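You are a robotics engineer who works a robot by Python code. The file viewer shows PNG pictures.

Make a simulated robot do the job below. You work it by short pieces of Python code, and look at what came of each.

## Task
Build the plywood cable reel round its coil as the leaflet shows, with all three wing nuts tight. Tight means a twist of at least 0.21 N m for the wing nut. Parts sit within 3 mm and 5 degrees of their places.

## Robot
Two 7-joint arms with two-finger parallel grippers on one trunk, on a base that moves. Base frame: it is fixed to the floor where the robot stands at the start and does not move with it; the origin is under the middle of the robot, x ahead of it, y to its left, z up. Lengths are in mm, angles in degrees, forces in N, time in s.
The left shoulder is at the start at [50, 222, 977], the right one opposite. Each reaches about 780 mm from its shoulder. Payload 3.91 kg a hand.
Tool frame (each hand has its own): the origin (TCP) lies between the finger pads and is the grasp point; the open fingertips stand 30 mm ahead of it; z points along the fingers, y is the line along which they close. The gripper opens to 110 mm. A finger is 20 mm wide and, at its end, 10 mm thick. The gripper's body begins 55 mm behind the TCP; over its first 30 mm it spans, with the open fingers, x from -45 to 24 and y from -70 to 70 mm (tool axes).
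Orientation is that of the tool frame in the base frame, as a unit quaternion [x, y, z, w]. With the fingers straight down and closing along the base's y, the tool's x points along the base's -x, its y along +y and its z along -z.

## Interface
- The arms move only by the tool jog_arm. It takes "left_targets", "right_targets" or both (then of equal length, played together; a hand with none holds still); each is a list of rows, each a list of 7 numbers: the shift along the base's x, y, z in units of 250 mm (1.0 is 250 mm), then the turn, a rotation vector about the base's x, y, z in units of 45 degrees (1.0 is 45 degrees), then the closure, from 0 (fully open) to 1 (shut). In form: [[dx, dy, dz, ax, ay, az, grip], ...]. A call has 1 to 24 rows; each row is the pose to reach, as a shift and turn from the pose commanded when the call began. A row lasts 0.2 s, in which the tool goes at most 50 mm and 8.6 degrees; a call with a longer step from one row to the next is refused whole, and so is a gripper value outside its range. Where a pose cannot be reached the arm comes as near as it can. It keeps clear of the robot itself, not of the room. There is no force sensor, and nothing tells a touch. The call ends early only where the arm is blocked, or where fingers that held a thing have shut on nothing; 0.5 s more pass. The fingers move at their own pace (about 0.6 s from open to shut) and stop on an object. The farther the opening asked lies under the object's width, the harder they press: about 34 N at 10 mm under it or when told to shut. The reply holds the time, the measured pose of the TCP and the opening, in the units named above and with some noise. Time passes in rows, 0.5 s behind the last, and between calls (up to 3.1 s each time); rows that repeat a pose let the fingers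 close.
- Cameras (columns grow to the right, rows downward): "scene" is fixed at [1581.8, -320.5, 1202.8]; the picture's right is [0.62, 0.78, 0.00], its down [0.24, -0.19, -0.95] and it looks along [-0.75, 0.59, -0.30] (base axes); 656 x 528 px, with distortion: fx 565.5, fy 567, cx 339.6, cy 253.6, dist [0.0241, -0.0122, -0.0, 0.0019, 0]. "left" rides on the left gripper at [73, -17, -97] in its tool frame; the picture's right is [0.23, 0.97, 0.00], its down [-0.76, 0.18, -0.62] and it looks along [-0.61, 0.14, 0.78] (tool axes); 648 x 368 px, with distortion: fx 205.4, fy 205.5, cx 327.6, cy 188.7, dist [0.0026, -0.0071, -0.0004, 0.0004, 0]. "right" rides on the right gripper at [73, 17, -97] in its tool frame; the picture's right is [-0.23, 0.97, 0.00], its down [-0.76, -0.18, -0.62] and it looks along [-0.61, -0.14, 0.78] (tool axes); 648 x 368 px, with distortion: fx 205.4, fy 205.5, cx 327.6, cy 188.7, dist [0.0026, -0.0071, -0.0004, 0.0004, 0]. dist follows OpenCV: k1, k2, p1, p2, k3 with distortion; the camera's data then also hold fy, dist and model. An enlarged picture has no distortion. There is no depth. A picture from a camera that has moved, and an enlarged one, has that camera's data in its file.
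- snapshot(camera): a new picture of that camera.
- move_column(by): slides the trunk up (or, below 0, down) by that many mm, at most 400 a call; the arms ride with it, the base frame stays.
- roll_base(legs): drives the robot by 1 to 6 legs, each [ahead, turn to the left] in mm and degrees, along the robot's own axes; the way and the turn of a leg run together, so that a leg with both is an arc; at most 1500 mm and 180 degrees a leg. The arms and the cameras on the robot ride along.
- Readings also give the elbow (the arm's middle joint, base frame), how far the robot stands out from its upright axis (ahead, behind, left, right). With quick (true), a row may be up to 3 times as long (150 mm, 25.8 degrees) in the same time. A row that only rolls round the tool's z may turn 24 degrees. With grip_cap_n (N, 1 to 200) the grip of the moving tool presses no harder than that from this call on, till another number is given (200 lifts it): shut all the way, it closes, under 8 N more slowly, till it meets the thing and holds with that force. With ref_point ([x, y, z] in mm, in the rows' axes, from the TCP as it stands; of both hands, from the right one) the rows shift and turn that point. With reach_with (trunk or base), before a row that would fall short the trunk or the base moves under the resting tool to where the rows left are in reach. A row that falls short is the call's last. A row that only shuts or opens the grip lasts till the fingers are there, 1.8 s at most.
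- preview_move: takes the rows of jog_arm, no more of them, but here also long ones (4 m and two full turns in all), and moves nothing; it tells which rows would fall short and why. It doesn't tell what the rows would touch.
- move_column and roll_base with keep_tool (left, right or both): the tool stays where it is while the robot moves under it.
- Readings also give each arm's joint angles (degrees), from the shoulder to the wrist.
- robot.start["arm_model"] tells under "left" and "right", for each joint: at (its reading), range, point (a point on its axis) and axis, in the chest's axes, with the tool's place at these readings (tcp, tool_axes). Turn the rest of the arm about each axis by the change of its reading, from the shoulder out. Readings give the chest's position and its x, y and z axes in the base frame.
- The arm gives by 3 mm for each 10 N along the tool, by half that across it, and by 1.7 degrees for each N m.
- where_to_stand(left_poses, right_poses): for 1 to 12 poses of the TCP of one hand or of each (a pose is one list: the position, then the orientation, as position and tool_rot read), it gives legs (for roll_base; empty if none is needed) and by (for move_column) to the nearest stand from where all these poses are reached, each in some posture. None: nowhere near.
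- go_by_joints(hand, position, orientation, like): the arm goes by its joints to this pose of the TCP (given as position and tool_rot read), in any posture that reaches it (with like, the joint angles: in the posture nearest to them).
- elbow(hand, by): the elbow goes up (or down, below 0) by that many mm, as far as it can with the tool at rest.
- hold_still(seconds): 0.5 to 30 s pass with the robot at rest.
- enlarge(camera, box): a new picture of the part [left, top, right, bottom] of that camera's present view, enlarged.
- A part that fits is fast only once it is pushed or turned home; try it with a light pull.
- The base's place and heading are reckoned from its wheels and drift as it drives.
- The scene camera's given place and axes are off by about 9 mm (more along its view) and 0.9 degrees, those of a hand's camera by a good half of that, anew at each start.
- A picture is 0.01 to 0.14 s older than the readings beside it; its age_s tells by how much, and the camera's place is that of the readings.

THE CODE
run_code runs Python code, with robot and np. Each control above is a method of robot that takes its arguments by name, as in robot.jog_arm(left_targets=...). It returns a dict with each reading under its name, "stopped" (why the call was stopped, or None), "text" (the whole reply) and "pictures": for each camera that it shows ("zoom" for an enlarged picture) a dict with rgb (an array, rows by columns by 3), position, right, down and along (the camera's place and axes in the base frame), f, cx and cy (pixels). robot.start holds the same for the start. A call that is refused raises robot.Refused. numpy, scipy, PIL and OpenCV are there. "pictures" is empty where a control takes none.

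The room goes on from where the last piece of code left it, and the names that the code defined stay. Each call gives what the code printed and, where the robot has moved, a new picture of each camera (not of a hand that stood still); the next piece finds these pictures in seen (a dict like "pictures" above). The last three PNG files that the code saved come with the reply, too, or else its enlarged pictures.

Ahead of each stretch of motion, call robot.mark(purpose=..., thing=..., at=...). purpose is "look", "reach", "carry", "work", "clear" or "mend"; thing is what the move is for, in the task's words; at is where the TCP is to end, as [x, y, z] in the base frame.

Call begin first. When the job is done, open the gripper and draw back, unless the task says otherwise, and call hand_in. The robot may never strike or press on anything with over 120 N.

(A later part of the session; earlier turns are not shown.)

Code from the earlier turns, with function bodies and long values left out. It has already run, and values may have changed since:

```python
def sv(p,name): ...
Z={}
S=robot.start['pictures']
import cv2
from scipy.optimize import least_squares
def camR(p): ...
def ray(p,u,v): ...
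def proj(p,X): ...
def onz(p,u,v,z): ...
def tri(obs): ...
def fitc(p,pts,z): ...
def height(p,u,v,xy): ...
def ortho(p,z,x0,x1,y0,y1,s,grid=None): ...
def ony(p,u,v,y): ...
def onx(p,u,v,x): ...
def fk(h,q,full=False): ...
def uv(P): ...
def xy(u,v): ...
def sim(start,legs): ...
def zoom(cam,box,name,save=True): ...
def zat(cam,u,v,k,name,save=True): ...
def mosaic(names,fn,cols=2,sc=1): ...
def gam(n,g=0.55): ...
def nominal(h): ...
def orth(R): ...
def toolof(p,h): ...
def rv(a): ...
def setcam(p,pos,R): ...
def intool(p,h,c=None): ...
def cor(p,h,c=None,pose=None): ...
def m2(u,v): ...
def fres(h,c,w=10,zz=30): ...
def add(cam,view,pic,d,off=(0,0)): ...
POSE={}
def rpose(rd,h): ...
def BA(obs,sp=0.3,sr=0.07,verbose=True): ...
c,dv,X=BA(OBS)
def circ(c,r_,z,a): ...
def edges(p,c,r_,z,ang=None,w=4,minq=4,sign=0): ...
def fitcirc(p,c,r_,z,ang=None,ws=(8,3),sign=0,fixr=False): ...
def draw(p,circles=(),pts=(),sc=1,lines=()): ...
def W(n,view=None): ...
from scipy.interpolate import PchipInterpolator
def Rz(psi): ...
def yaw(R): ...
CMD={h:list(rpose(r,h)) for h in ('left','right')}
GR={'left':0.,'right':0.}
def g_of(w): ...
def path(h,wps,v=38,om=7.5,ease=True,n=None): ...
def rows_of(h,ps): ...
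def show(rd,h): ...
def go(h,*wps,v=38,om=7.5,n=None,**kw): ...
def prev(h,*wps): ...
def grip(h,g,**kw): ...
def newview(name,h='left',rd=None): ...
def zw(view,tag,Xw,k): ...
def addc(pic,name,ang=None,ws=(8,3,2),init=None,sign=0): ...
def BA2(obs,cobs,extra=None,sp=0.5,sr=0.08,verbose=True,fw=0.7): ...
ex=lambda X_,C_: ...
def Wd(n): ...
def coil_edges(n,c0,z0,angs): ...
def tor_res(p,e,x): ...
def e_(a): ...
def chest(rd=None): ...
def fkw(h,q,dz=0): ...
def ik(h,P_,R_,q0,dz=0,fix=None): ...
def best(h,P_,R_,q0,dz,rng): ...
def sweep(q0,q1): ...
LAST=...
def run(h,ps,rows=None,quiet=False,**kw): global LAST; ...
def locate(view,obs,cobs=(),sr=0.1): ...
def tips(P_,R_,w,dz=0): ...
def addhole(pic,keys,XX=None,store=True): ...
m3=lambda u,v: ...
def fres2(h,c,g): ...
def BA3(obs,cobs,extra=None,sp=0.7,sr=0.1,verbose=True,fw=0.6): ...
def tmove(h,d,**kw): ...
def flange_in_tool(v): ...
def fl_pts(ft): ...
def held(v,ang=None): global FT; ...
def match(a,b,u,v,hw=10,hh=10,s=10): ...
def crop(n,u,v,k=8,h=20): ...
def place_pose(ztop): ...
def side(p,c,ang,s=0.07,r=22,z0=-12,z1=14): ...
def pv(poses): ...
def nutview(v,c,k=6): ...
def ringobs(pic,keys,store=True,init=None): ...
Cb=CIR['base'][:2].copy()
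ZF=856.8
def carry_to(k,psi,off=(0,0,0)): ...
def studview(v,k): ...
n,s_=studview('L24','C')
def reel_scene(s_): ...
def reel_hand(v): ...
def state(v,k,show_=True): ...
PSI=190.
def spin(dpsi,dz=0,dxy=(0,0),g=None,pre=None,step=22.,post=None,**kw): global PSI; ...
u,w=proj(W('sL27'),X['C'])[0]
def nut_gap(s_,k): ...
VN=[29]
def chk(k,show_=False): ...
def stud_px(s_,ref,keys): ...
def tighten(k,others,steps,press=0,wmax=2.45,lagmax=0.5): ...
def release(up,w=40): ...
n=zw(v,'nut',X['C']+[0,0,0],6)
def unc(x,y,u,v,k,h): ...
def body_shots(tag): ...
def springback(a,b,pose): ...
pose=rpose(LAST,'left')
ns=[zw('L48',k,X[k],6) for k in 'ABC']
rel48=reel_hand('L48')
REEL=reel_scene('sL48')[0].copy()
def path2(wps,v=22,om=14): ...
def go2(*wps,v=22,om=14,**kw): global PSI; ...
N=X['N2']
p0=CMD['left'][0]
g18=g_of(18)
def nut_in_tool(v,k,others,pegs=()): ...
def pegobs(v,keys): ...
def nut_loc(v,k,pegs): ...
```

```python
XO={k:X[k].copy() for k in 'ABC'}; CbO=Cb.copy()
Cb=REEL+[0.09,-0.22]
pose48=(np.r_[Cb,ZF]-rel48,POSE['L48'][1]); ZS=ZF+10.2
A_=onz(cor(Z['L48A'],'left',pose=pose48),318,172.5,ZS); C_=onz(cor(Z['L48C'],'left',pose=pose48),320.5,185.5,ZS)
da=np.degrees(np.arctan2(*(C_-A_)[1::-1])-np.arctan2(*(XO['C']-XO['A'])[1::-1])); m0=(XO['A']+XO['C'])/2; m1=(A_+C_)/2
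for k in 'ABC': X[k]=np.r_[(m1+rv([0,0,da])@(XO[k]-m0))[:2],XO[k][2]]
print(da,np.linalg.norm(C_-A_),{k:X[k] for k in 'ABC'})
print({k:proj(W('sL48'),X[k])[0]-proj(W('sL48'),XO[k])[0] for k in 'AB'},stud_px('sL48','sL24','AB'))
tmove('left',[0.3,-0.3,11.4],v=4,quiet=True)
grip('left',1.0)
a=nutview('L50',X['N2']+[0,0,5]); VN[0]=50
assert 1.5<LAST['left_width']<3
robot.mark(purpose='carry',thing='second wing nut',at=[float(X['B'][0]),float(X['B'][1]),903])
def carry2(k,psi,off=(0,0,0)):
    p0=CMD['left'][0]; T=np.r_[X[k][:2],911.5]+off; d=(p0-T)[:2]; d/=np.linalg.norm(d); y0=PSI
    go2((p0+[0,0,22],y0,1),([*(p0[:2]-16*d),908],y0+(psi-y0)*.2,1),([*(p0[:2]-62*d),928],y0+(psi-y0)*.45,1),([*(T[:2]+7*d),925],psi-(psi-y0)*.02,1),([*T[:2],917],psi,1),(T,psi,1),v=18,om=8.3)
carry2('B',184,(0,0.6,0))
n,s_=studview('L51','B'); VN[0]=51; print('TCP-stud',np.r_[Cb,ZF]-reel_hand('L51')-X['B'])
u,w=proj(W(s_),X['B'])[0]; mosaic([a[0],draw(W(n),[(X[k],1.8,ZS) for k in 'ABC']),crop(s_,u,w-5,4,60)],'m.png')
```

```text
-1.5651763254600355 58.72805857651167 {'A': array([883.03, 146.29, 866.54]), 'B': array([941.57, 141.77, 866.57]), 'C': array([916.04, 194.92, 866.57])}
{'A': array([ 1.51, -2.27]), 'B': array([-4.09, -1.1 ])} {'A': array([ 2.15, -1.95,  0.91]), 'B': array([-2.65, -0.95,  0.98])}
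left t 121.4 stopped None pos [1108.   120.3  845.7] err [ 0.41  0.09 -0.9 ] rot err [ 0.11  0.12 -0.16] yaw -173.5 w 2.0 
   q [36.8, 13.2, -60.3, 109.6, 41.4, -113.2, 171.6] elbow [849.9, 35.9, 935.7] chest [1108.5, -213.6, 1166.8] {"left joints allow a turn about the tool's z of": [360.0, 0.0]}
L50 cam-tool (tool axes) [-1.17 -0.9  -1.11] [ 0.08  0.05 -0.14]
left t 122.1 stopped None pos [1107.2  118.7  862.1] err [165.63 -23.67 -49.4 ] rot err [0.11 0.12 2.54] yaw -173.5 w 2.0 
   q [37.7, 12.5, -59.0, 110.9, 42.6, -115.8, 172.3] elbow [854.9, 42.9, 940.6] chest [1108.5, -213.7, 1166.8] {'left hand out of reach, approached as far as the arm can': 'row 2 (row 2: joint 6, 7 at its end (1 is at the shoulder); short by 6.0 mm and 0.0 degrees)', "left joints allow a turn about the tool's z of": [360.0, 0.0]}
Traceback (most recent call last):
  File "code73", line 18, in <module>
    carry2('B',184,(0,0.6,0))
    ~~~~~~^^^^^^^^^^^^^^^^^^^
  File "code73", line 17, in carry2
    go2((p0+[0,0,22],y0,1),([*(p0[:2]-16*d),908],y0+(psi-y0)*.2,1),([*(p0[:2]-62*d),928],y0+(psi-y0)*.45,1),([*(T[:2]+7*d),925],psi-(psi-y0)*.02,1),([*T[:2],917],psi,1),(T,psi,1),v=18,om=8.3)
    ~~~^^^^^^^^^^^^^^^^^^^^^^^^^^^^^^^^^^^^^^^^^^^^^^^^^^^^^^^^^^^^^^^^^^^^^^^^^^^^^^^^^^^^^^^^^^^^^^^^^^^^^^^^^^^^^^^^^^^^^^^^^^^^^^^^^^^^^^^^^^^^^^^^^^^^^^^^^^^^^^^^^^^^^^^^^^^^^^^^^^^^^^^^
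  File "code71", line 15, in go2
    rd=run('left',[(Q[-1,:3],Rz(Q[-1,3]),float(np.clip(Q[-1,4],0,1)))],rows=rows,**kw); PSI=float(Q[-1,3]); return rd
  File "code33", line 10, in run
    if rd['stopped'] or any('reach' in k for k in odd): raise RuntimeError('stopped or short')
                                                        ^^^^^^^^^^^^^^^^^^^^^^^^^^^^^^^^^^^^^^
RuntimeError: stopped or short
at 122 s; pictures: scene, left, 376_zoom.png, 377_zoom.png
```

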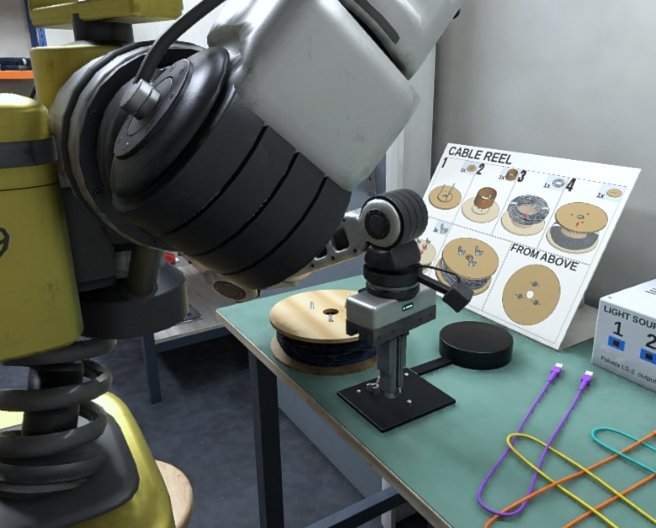

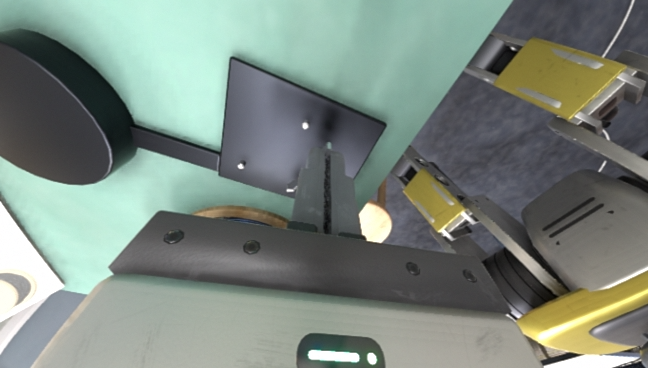

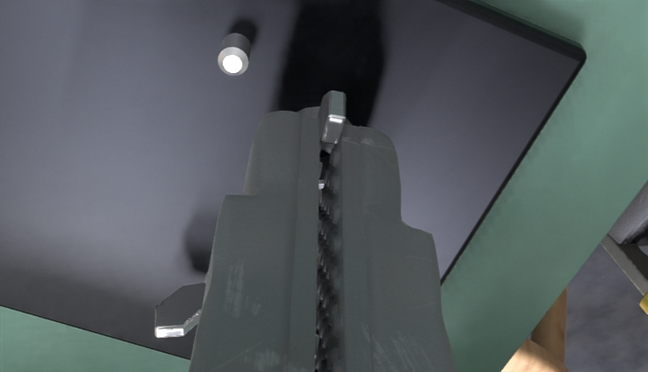

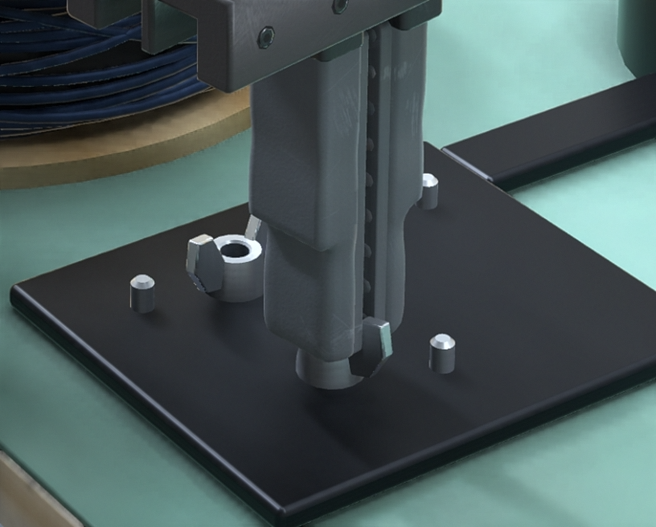

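```python
CMD['left']=[np.array([1107.3,119.3,862.3]),Rz(186.7)]; PSI=186.7; GR['left']=1.0
def go2(*wps,v=22,om=14,**kw):
    global PSI
    Q=path2(wps,v,om); assert len(Q)<=24,len(Q); P0=CMD['left'][0]
    rows=[[float(x) for x in np.r_[(q[:3]-P0)/250,0,0,(q[3]-PSI)/45,np.clip(q[4],0,1)]] for q in Q]
    t=robot.preview_move(left_targets=rows)['text']; assert 'every row is in reach' in t,t
    if np.abs(np.diff(np.r_[PSI,Q[:,3]])).max()>8.5: kw['quick']=True
    rd=run('left',[(Q[-1,:3],Rz(Q[-1,3]),float(np.clip(Q[-1,4],0,1)))],rows=rows,**kw); PSI=float(Q[-1,3]); return rd
X['B'][:2]+=[0.2,0.25]; X['A'][:2]+=[0.15,0.05]
p0=CMD['left'][0]; T=np.r_[X['B'][:2]+[0,0.5],911.5]; d=(p0-T)[:2]; d/=np.linalg.norm(d)
go2(([*(p0[:2]-16*d),908],172,1),([*(p0[:2]-62*d),928],170,1),([*(T[:2]+7*d),925],183,1),([*T[:2],917],184,1),(T,184,1),v=18,om=8.3)
n,s_=studview('L51','B'); VN[0]=51; print('TCP-stud',np.r_[Cb,ZF]-reel_hand('L51')-X['B'])
u,w=proj(W(s_),X['B'])[0]; mosaic([draw(W(n),[(X[k],1.8,ZS) for k in 'ABC']),crop(s_,u,w-5,4,60)],'m.png')
```

```text
left t 125.2 stopped None pos [941.8 144.9 910.6] err [ 0.03  2.38 -0.9 ] rot err [ 0.23  0.01 -0.22] yaw -176.2 w 2.0 
   q [52.1, 50.6, -61.1, 125.3, 69.6, -101.3, 163.8] elbow [681.2, 29.9, 1050.7] chest [1108.5, -212.9, 1168.2] {"left joints allow a turn about the tool's z of": [340.0, -10.0]}
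L51 cam-tool (tool axes) [-1.39  0.08 -0.83] [-0.09 -0.06 -0.1 ]
TCP-stud [ 0.16  1.07 43.84]
at 125 s; pictures: scene, left, m.png
```

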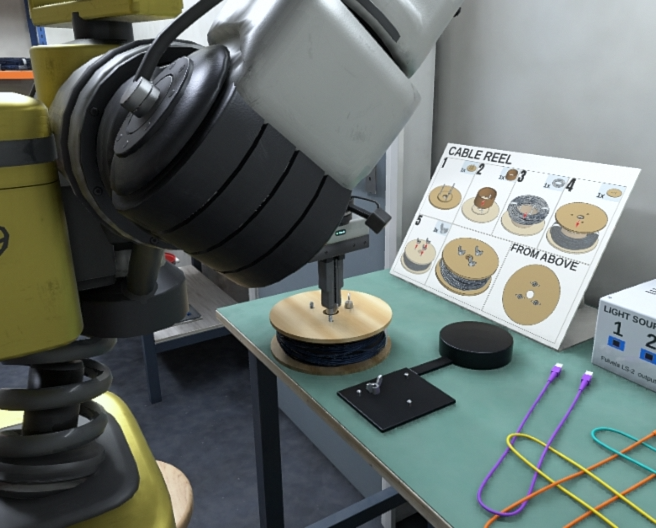

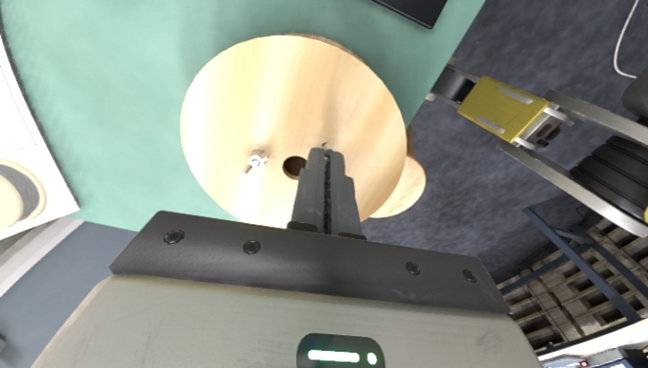

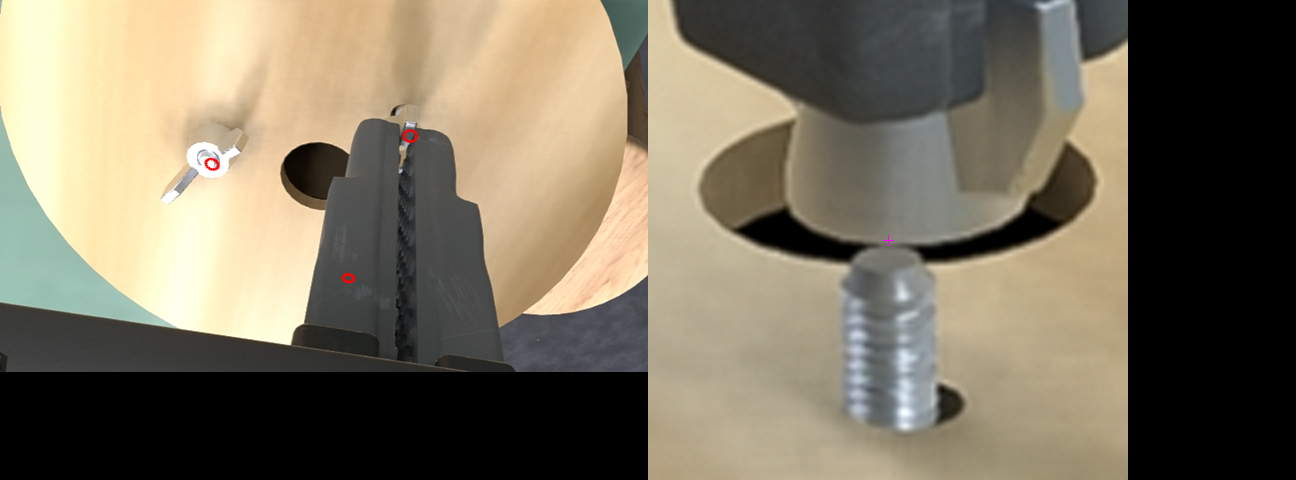

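```python
p0=CMD['left'][0]
go2((p0+[0.2,-1.8,-2.5],184,1),(p0+[0.2,-1.8,-11.2],184,1),v=2.4)
g,t=chk('B',True)
```

```text
left t 127.0 stopped None pos [941.8 142.5 900. ] err [-0.17  1.78 -0.3 ] rot err [-0.12  0.23 -0.33] yaw -176.3 w 2.0 
   q [51.0, 50.5, -61.9, 124.9, 68.2, -100.4, 163.6] elbow [682.5, 27.1, 1046.3] chest [1108.6, -213.1, 1168.2] {"left joints allow a turn about the tool's z of": [340.0, -10.0]}
L52 cam-tool (tool axes) [-1.    0.64 -1.07] [0.12 0.01 0.04]
L52 TCP-stud [ 0.73 -0.51] TCP z 901.20 z-cmd 0.90 | reel shift [ 0.02 -0.03] [-0.14  0.09]
   gap 3.65 width 2.0 yaw lag -0.33 cam lag -0.37 psi 184.0
at 127 s; pictures: scene, left, m.png
```

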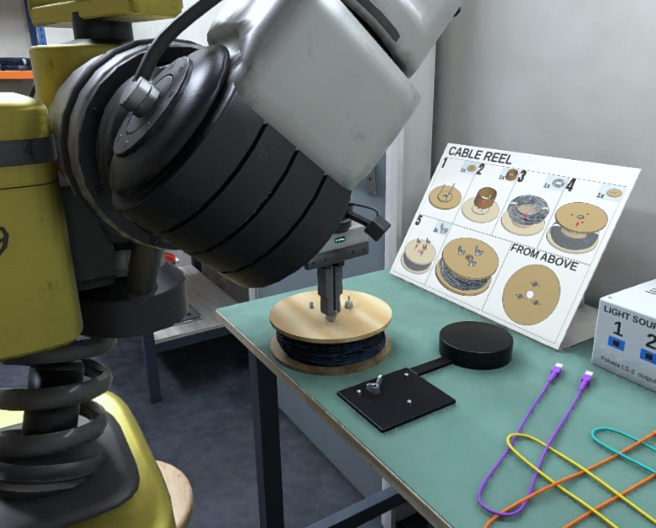

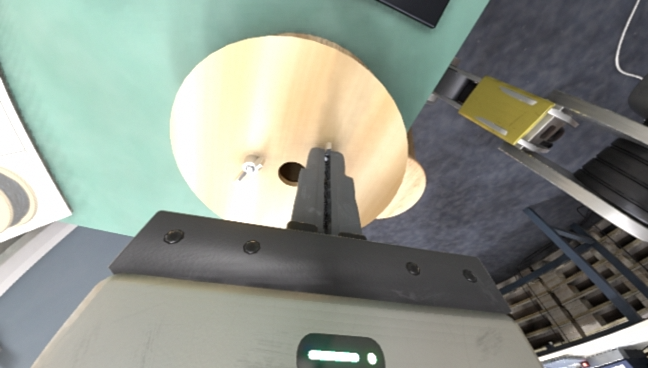

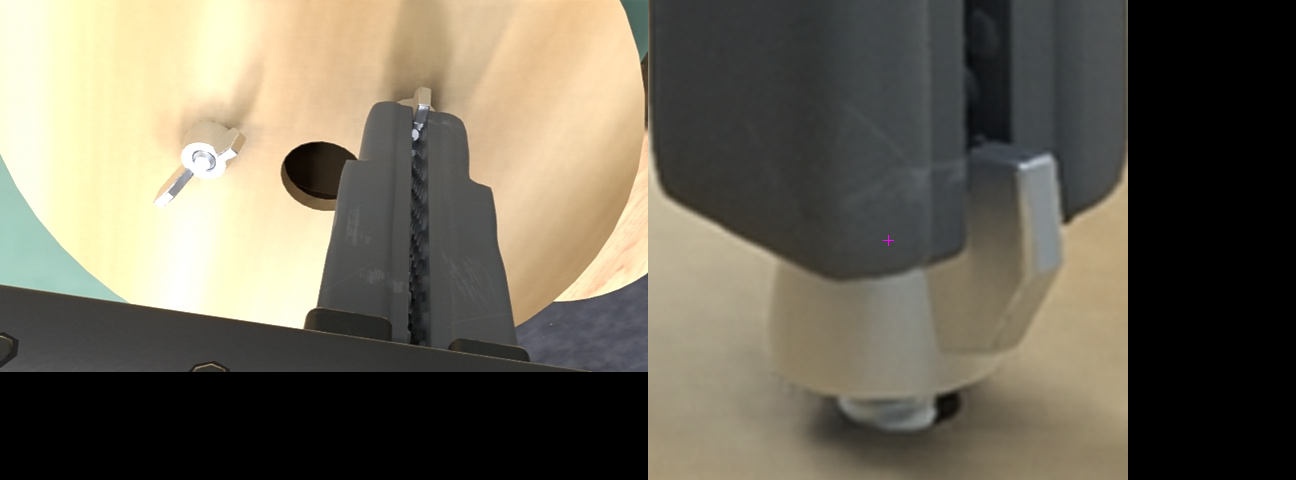

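```python
YAW=PSI; P_=CMD['left'][0]; pv([(P_,a) for a in (100,10,-80,-141,-60,30,120,189)])
robot.mark(purpose='work',thing='second wing nut',at=[float(X['B'][0]),float(X['B'][1]),897])
spin(-325,dz=-0.3,step=19,quiet=True); g,t=chk('B',True); print(LAST['left_joint angles'],LAST['left_elbow'])
```

```text
every row is in reach
L53 cam-tool (tool axes) [-0.99 -1.73 -0.39] [0.13 0.21 0.15]
L53 TCP-stud [ 0.84 -0.06] TCP z 900.06 z-cmd 0.06 | reel shift [1.24 0.1 ] [-0.1   0.09]
   gap 3.25 width 2.0 yaw lag -0.21 cam lag -0.36 psi -141.0
[73.2, 54.5, -87.4, 125.1, 75.5, -86.5, -157.0] [672.2, 47.0, 1110.2]
at 131 s; pictures: scene, left, m.png
```

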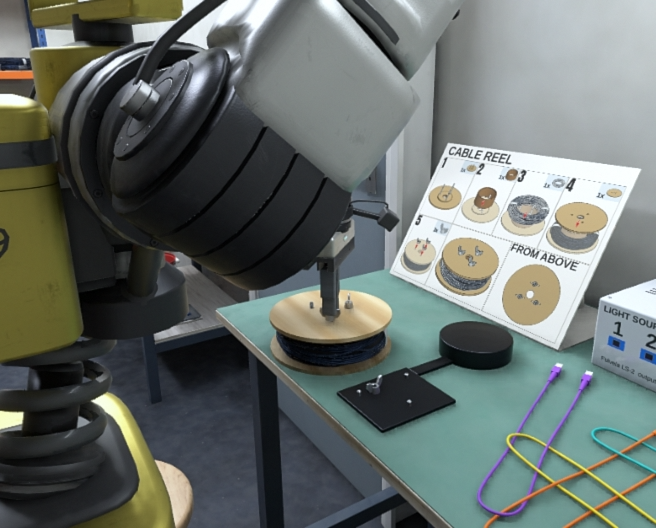

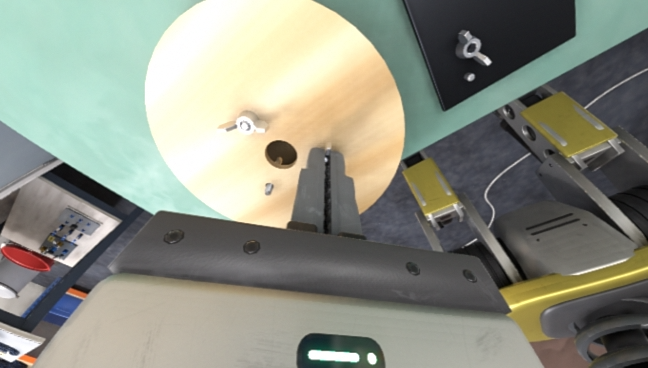

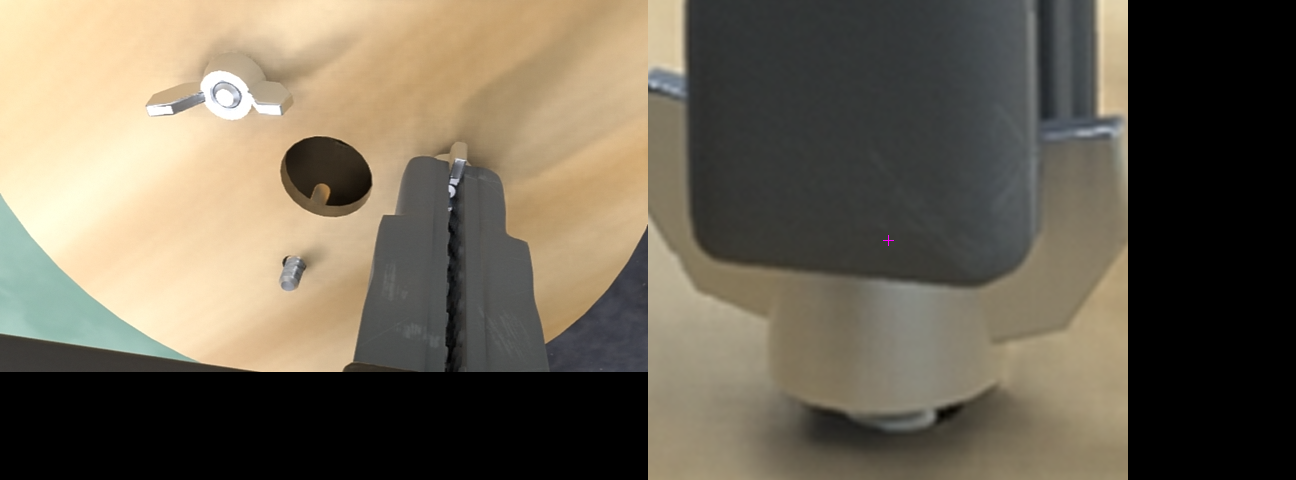

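```python
def reel_scene(s_):
    p=W(s_); c3,r3,n3,m3_=fitcirc(p,REEL,95,ZF,np.r_[np.arange(-85,15,3)],ws=(6,3,2),fixr=True); return c3+[0.1,-0.1],c3
def cycle(k,hi,lo,zback=0.,zdown=-0.95,shot=False):
    grip('left',g_of(40),quiet=True)
    if shot:
        VN[0]+=1; v='L%d'%VN[0]; newview(v); n=zw(v,'nut',X[k],6); mosaic([crop(n,324,180,4,80)],'n.png',1)
    spin(hi-PSI,dz=zback,post=1.0,quiet=True); assert LAST['left_width']<2.6,LAST['left_width']
    spin(lo-hi,dz=zdown,quiet=True); return chk(k,True)
g,t=cycle('B',188,-147,zback=0.3)
g,t=cycle('B',187,-147,zback=0.,shot=True)
```

```text
L54 cam-tool (tool axes) [-1.38  1.01  0.41] [-0.12  0.04 -0.03]
L54 TCP-stud [ 0.93 -0.5 ] TCP z 897.85 z-cmd -1.50 | reel shift [ 1.1 -0.4] [ 1.  -0.3]
   gap 1.7 width 2.0 yaw lag -0.23 cam lag -0.20 psi -147.0
L55 cam-tool (tool axes) [-2.43 -0.34 -0.31] [0.16 0.1  0.07]
L56 cam-tool (tool axes) [-1.73 -0.22 -0.01] [-0.14 -0.03  0.06]
L56 TCP-stud [-0.16 -1.24] TCP z 897.60 z-cmd -0.80 | reel shift [1.25 0.3 ] [1.15 0.4 ]
   gap 0.7 width 2.2 yaw lag -0.01 cam lag -0.07 psi -147.0
at 147 s; pictures: scene, left, n.png, m.png
```

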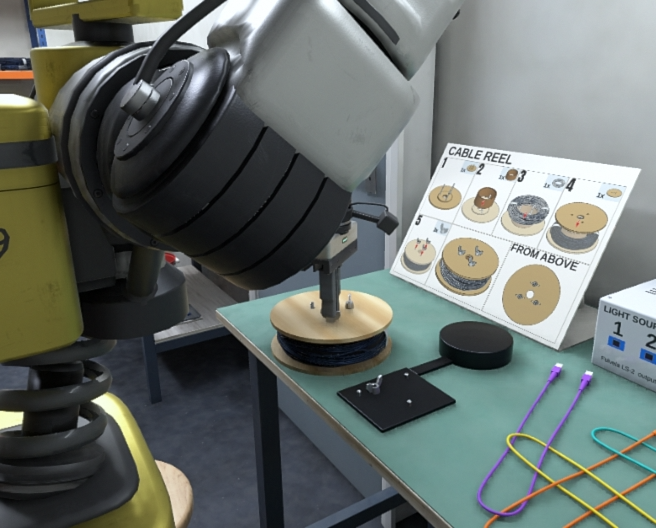

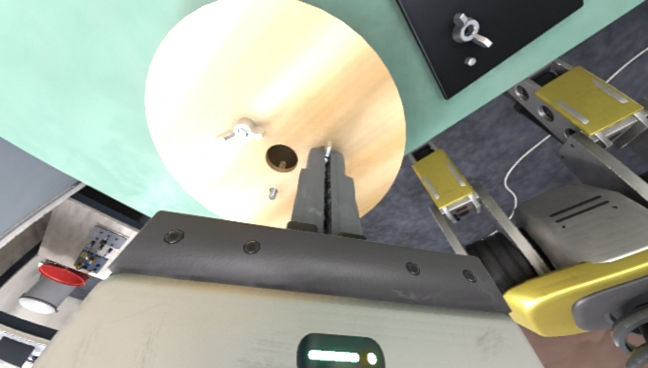

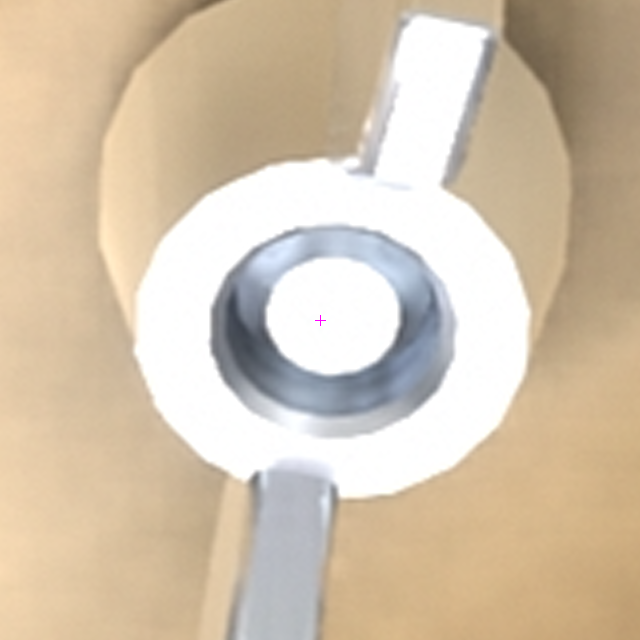

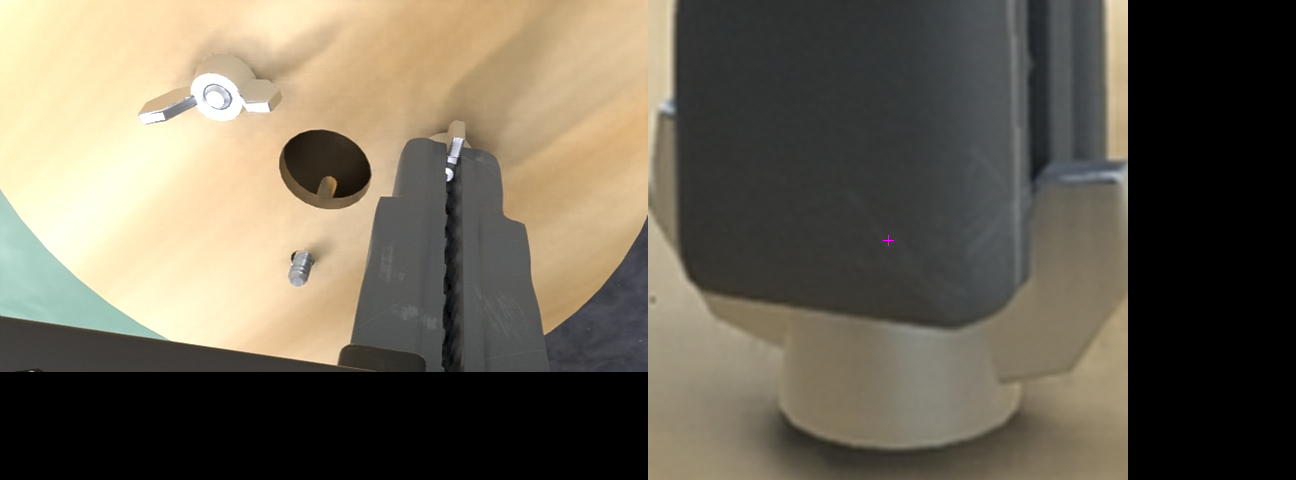

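```python
g,t=cycle('B',187,-147,zback=0.2,zdown=-0.7)
grip('left',g_of(40),quiet=True); g,t=chk('B'); n=zw('L%d'%VN[0],'nut',X['B'],6)
mosaic([crop(n,324,180,4,80),crop('L48C',324,180,4,80)],'n.png',2)
```

```text
L57 cam-tool (tool axes) [-1.15  0.65  0.67] [-0.05  0.09  0.16]
L57 TCP-stud [-0.63 -1.42] TCP z 897.25 z-cmd -0.65 | reel shift [1.12 0.07] [1.02 0.17]
   gap -0.25 width 2.5 yaw lag -0.12 cam lag -0.28 psi -147.0
L58 cam-tool (tool axes) [-0.95 -0.81 -2.18] [-0.05 -0.05 -0.08]
L58 TCP-stud [-0.18 -0.55] TCP z 897.41 z-cmd -0.49 | reel shift [1.12 0.07] [1.02 0.17]
   gap -0.1 width 39.7 yaw lag -0.37 cam lag -0.29 psi -147.0
at 156 s; pictures: scene, left, m.png, n.png
```

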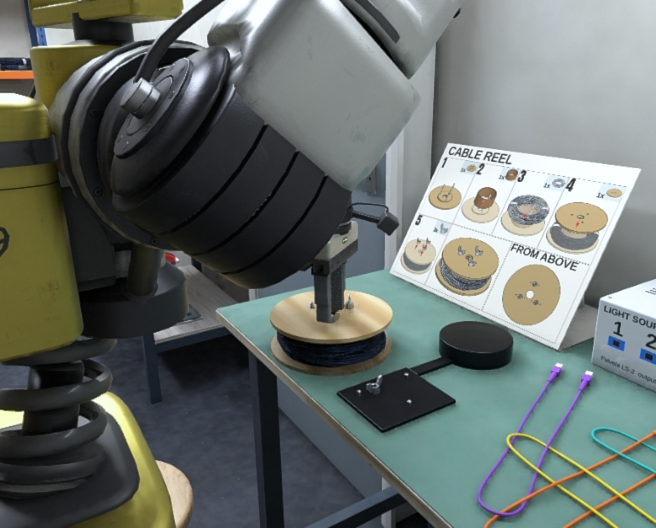

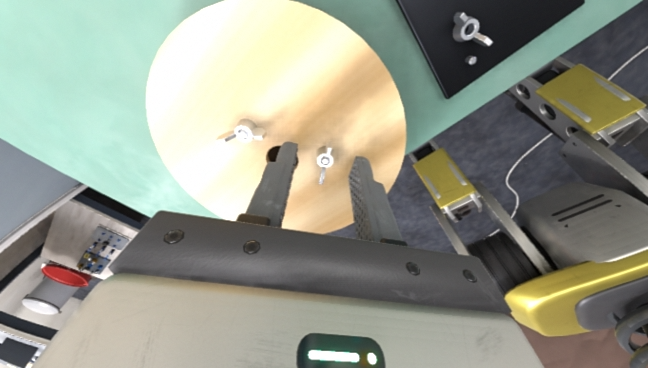

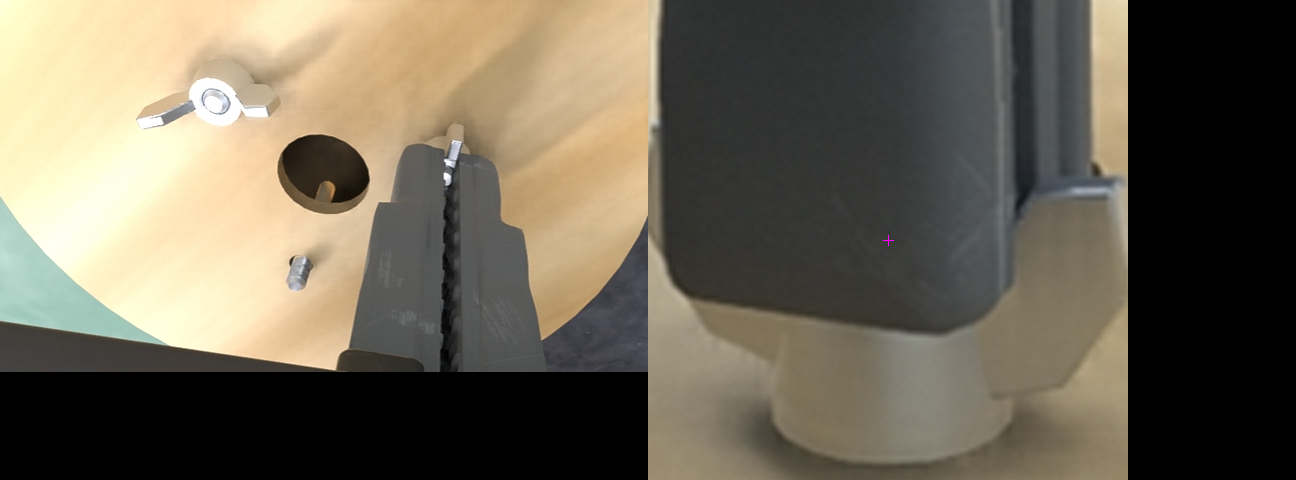

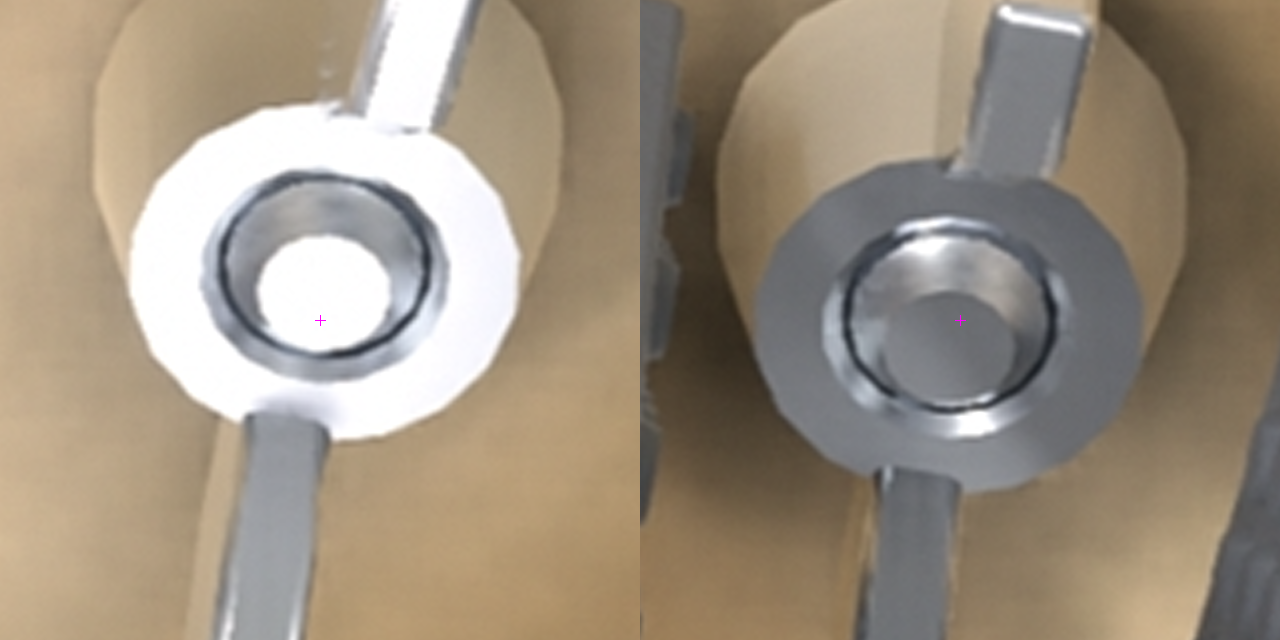

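```python
spin(180,dz=0.5,dxy=(0.5,0),post=1.0,quiet=True); g,t=chk('B')
assert LAST['left_width']<2.9
tighten('B','A',[55,25,20,20,20,20,20],press=3.5,wmax=3.0,lagmax=0.55)
```

```text
L59 cam-tool (tool axes) [ 1.17  0.31 -1.6 ] [0.13 0.13 0.02]
L59 TCP-stud [0.95 0.17] TCP z 897.78 z-cmd -0.62 | reel shift [1.13 0.07] [1.03 0.17]
   gap -0.25 width 2.1 yaw lag 0.10 cam lag 0.09 psi 33.0
L60 cam-tool (tool axes) [ 0.37 -1.78 -0.49] [-0.03 -0.02  0.11]
L60 TCP-stud [ 1.29 -0.8 ] TCP z 897.87 z-cmd 3.12 | reel shift [ 1.2  -0.03] [1.1  0.07]
   gap -0.25 width 2.1 yaw lag 0.44 cam lag 0.33 psi -22.0
   moved {'A': array([-0.35, -0.05,  0.92])} q7 -38.0
L61 cam-tool (tool axes) [-0.66 -1.55 -2.05] [-0.06  0.04  0.13]
L61 TCP-stud [ 1.21 -1.14] TCP z 897.86 z-cmd 3.18 | reel shift [ 1.22 -0.04] [1.12 0.06]
   gap -0.2 width 2.2 yaw lag 0.84 cam lag 0.71 psi -47.0
   moved {'A': array([-0.15, -0.05,  0.98])} q7 -62.5
RESISTS
at 161 s; pictures: scene, left, m.png
```

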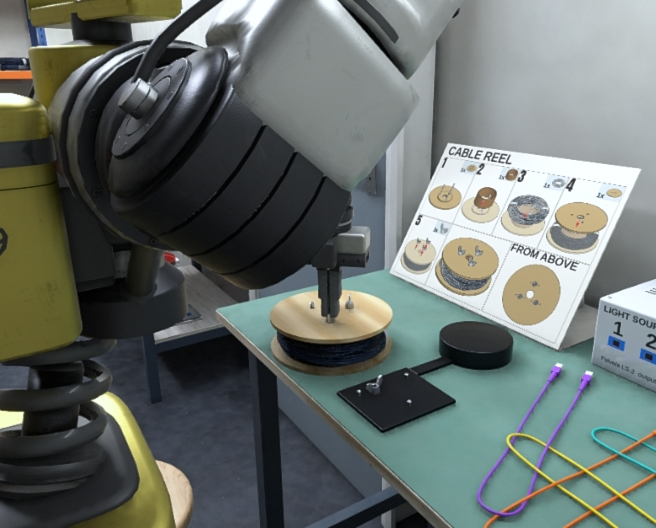

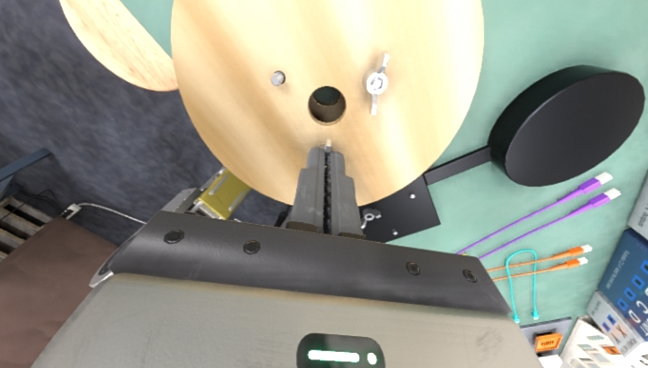

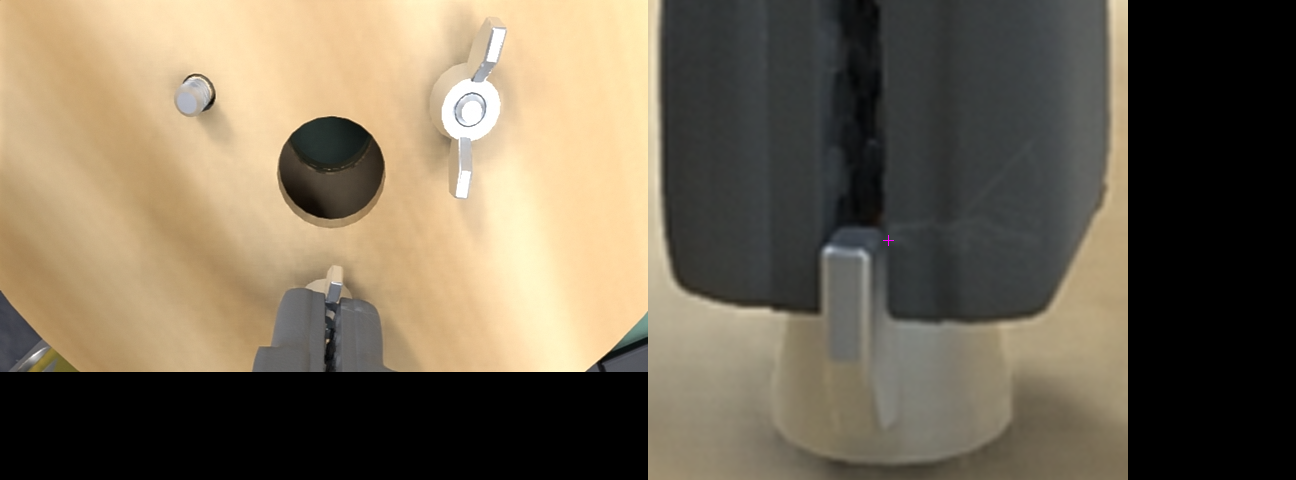

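```python
body_shots('a'); pose=rpose(LAST,'left'); y_a=yaw(pose[1])
robot.mark(purpose='clear',thing='second wing nut',at=[943,142,920])
release(3.6,18); body_shots('b'); g,t=chk('B'); springback('a','b',pose); vB='L%d'%VN[0]
ns=[zw(vB,k,X[k],6) for k in 'ABC']; REEL=reel_scene('s'+vB)[0].copy(); relB=reel_hand(vB); mosaic(ns,'m0.png',2)
assert y_a-yaw(rpose(LAST,'left')[1])>0.55
N=X['N1']; p0=CMD['left'][0]
robot.mark(purpose='reach',thing='third wing nut',at=[float(N[0]),float(N[1]),846])
go2((p0+[0,0,18],PSI,g18),(p0+[18,-3,29],PSI+28,g18),([N[0]-26,N[1]+4,912],65,g18),([N[0],N[1],876],101,g18),([N[0],N[1]-0.3,858],103.5,g18))
VN[0]+=1; v='L%d'%VN[0]; nutview(v,N+[0,0,5]); nt=nut_loc(v,'N1',['P1','P3'])
```

```text
L62 cam-tool (tool axes) [ 0.23 -0.1  -1.3 ] [ 0.04 -0.16  0.06]
L62 TCP-stud [ 0.94 -0.8 ] TCP z 896.76 z-cmd -1.51 | reel shift [1.21 0.65] [1.11 0.75]
   gap -0.15 width 18.6 yaw lag -0.29 cam lag -0.34 psi -47.0
spring-back [-0.16  1.56 -1.25 -0.07  0.05 -1.04] n 103 med 0.29 -> 0.61 N m
left t 165.1 stopped None pos [1068.3  126.1  858. ] err [-0.12  1.83  0.  ] rot err [-0.09  0.07  0.15] yaw 103.6 w 18.6 
   q [55.7, 27.2, -77.5, 114.5, 60.7, -98.3, 98.9] elbow [787.7, 87.3, 1018.9] chest [1109.0, -213.1, 1167.8] {"left joints allow a turn about the tool's z of": [280.0, -80.0]}
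L63 cam-tool (tool axes) [0.2  0.11 1.4 ] [0.01 0.03 0.07]
L63nut N1 [-1.1   0.74] 6.06 69 0.02
res [-12.84 -13.5   -4.37  -0.63  16.03  11.74] nut in tool [ 2.19 -1.89 44.6 ] actual-cmd [-2.31  1.32  1.19]
at 165 s; pictures: scene, left, m0.png, p.png, m.png
```

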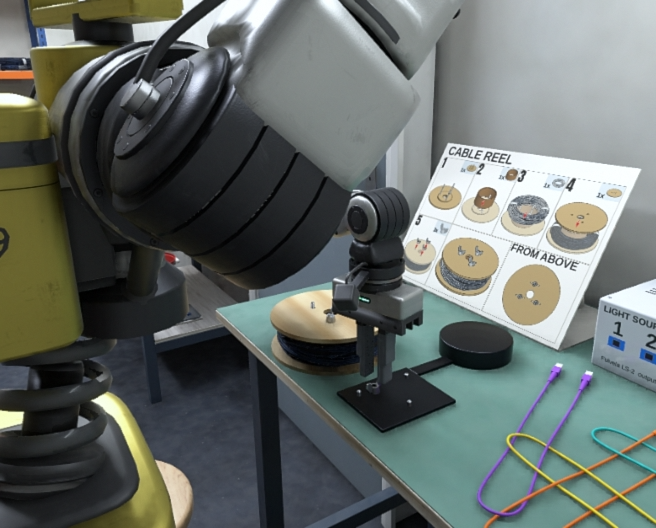

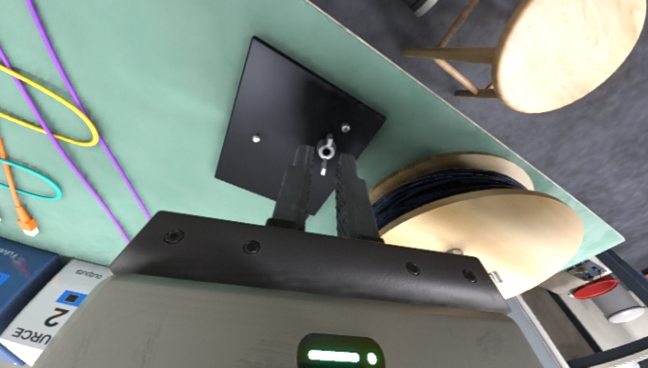

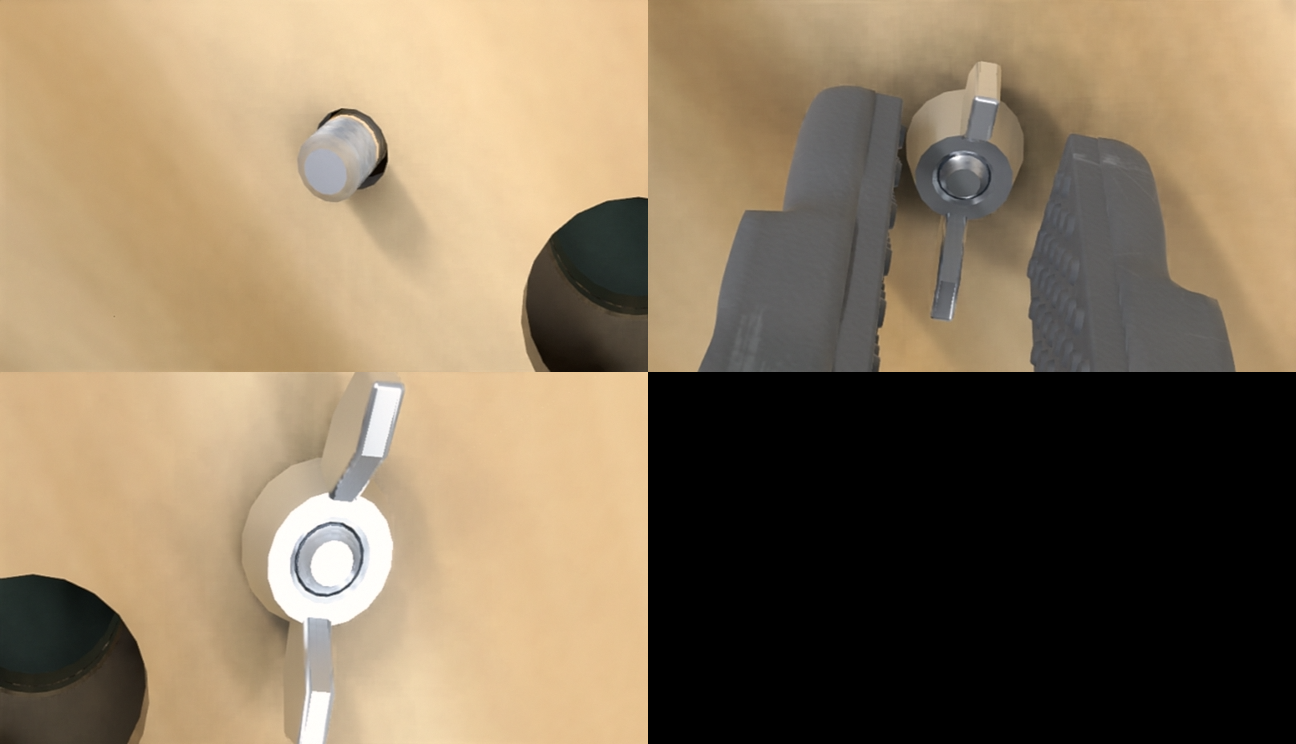

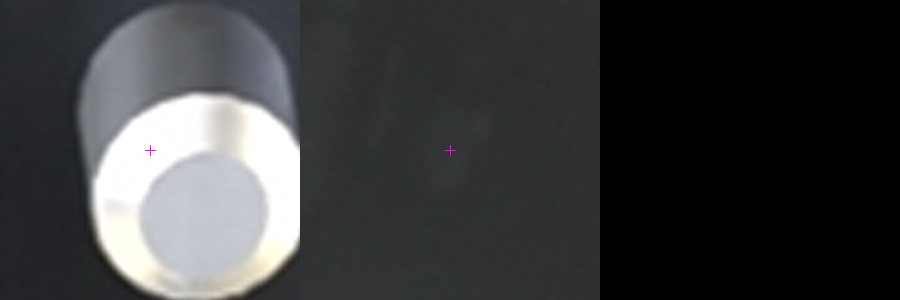

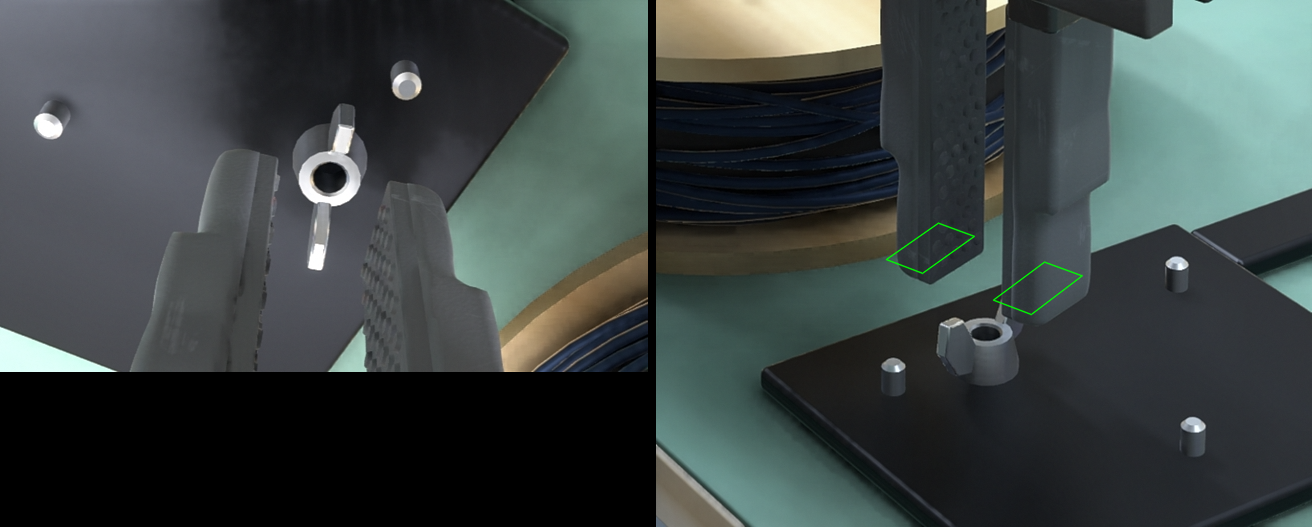

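```python
o=ringobs('L63nut',['N1'],store=False)+[('L63nut','P1',406,88),('L63nut','P2',48,127.5)]; d,res=locate('L63',o); Pq=POSE['L63'][0]+d[:3]; Rq=rv(d[3:])@POSE['L63'][1]
nt=Rq.T@(X['N1']-Pq); print(res[:-6]*.7,nt,Pq-CMD['left'][0])
Cb=REEL+[0.09,-0.22]; poseB=(np.r_[Cb,ZF]-relB,POSE[vB][1])
for k,q in (('A',(325,172)),('B',(962.5-648,182.5)),('C',(332,564-372))):
    X[k]=np.r_[onz(cor(Z[vB+k],'left',pose=poseB),*q,ZS)[:2],XO[k][2]]; print(k,X[k])
print('stud centre - flange centre',np.mean([X[k][:2] for k in 'ABC'],0)-Cb)
mosaic([draw(W('sL63'),[],lines=tips(Pq,Rq,19.1)),draw(W('s'+vB),[(X[k],1.8,ZS) for k in 'ABC'])],'m.png')
```

```text
L63nut N1 [-1.1   0.74] 6.06 69 0.02
[-0.03 -0.58  0.12  0.32 -0.1   0.22] [ 1.03  0.94 42.65] [ 0.72  1.59 -0.78]
A [884.25 147.05 866.54]
B [942.75 141.34 866.57]
C [918.58 195.03 866.57]
stud centre - flange centre [-0.09 -0.81]
at 165 s; pictures: m.png
```

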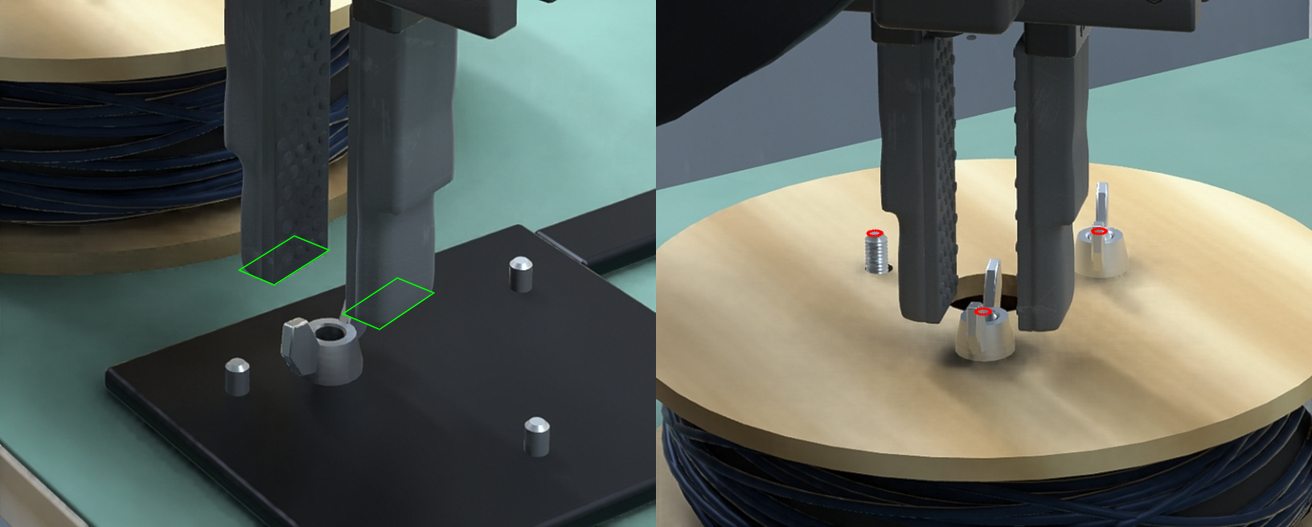

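```python
tmove('left',[0.95,0.95,11.4],v=4,quiet=True)
grip('left',1.0)
VN[0]+=1; a=nutview('L%d'%VN[0],X['N1']+[0,0,5])
assert 1.5<LAST['left_width']<3
robot.mark(purpose='carry',thing='third wing nut',at=[float(X['A'][0]),float(X['A'][1]),901])
p0=CMD['left'][0]; T=np.array([884.4,146.2,911.5]); d=(p0-T)[:2]; d/=np.linalg.norm(d)
go2((p0+[0,0,20],PSI,1),([*(p0[:2]-16*d),910],122,1),([*(p0[:2]-62*d),933],143,1),([*(T[:2]+9*d),929],192,1),([*T[:2],918],195,1),(T,195,1),v=18,om=7.5)
VN[0]+=1; v='L%d'%VN[0]; n,s_=studview(v,'A'); print('TCP-stud',np.r_[Cb,ZF]-reel_hand(v)-X['A'])
u,w=proj(W(s_),X['A'])[0]; mosaic([a[0],n,crop(s_,u,w-5,4,60)],'m.png')
```

```text
left t 166.7 stopped None pos [1068.4  124.4  844.5] err [ 0.68  1.28 -2.1 ] rot err [-0.09  0.07  0.06] yaw 103.6 w 2.3 
   q [54.5, 27.5, -78.4, 113.9, 59.1, -96.9, 98.2] elbow [781.9, 81.2, 1012.2] chest [1109.0, -213.2, 1167.8] {"left joints allow a turn about the tool's z of": [280.0, -90.0]}
L64 cam-tool (tool axes) [-1.3   1.83 -1.61] [-0.05  0.03  0.12]
left t 170.3 stopped None pos [884.4 148.1 910.8] err [ 0.   1.9 -0.7] rot err [ 0.01 -0.11 -0.18] yaw -165.2 w 2.3 
   q [53.9, 63.0, -62.8, 125.3, 74.1, -94.2, 166.0] elbow [642.7, -9.5, 1085.3] chest [1109.1, -213.1, 1167.6] {"left joints allow a turn about the tool's z of": [340.0, -10.0]}
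L65 cam-tool (tool axes) [-0.78 -0.85 -0.35] [0.03 0.   0.05]
TCP-stud [ 0.77  0.07 44.4 ]
at 170 s; pictures: scene, left, m.png
```

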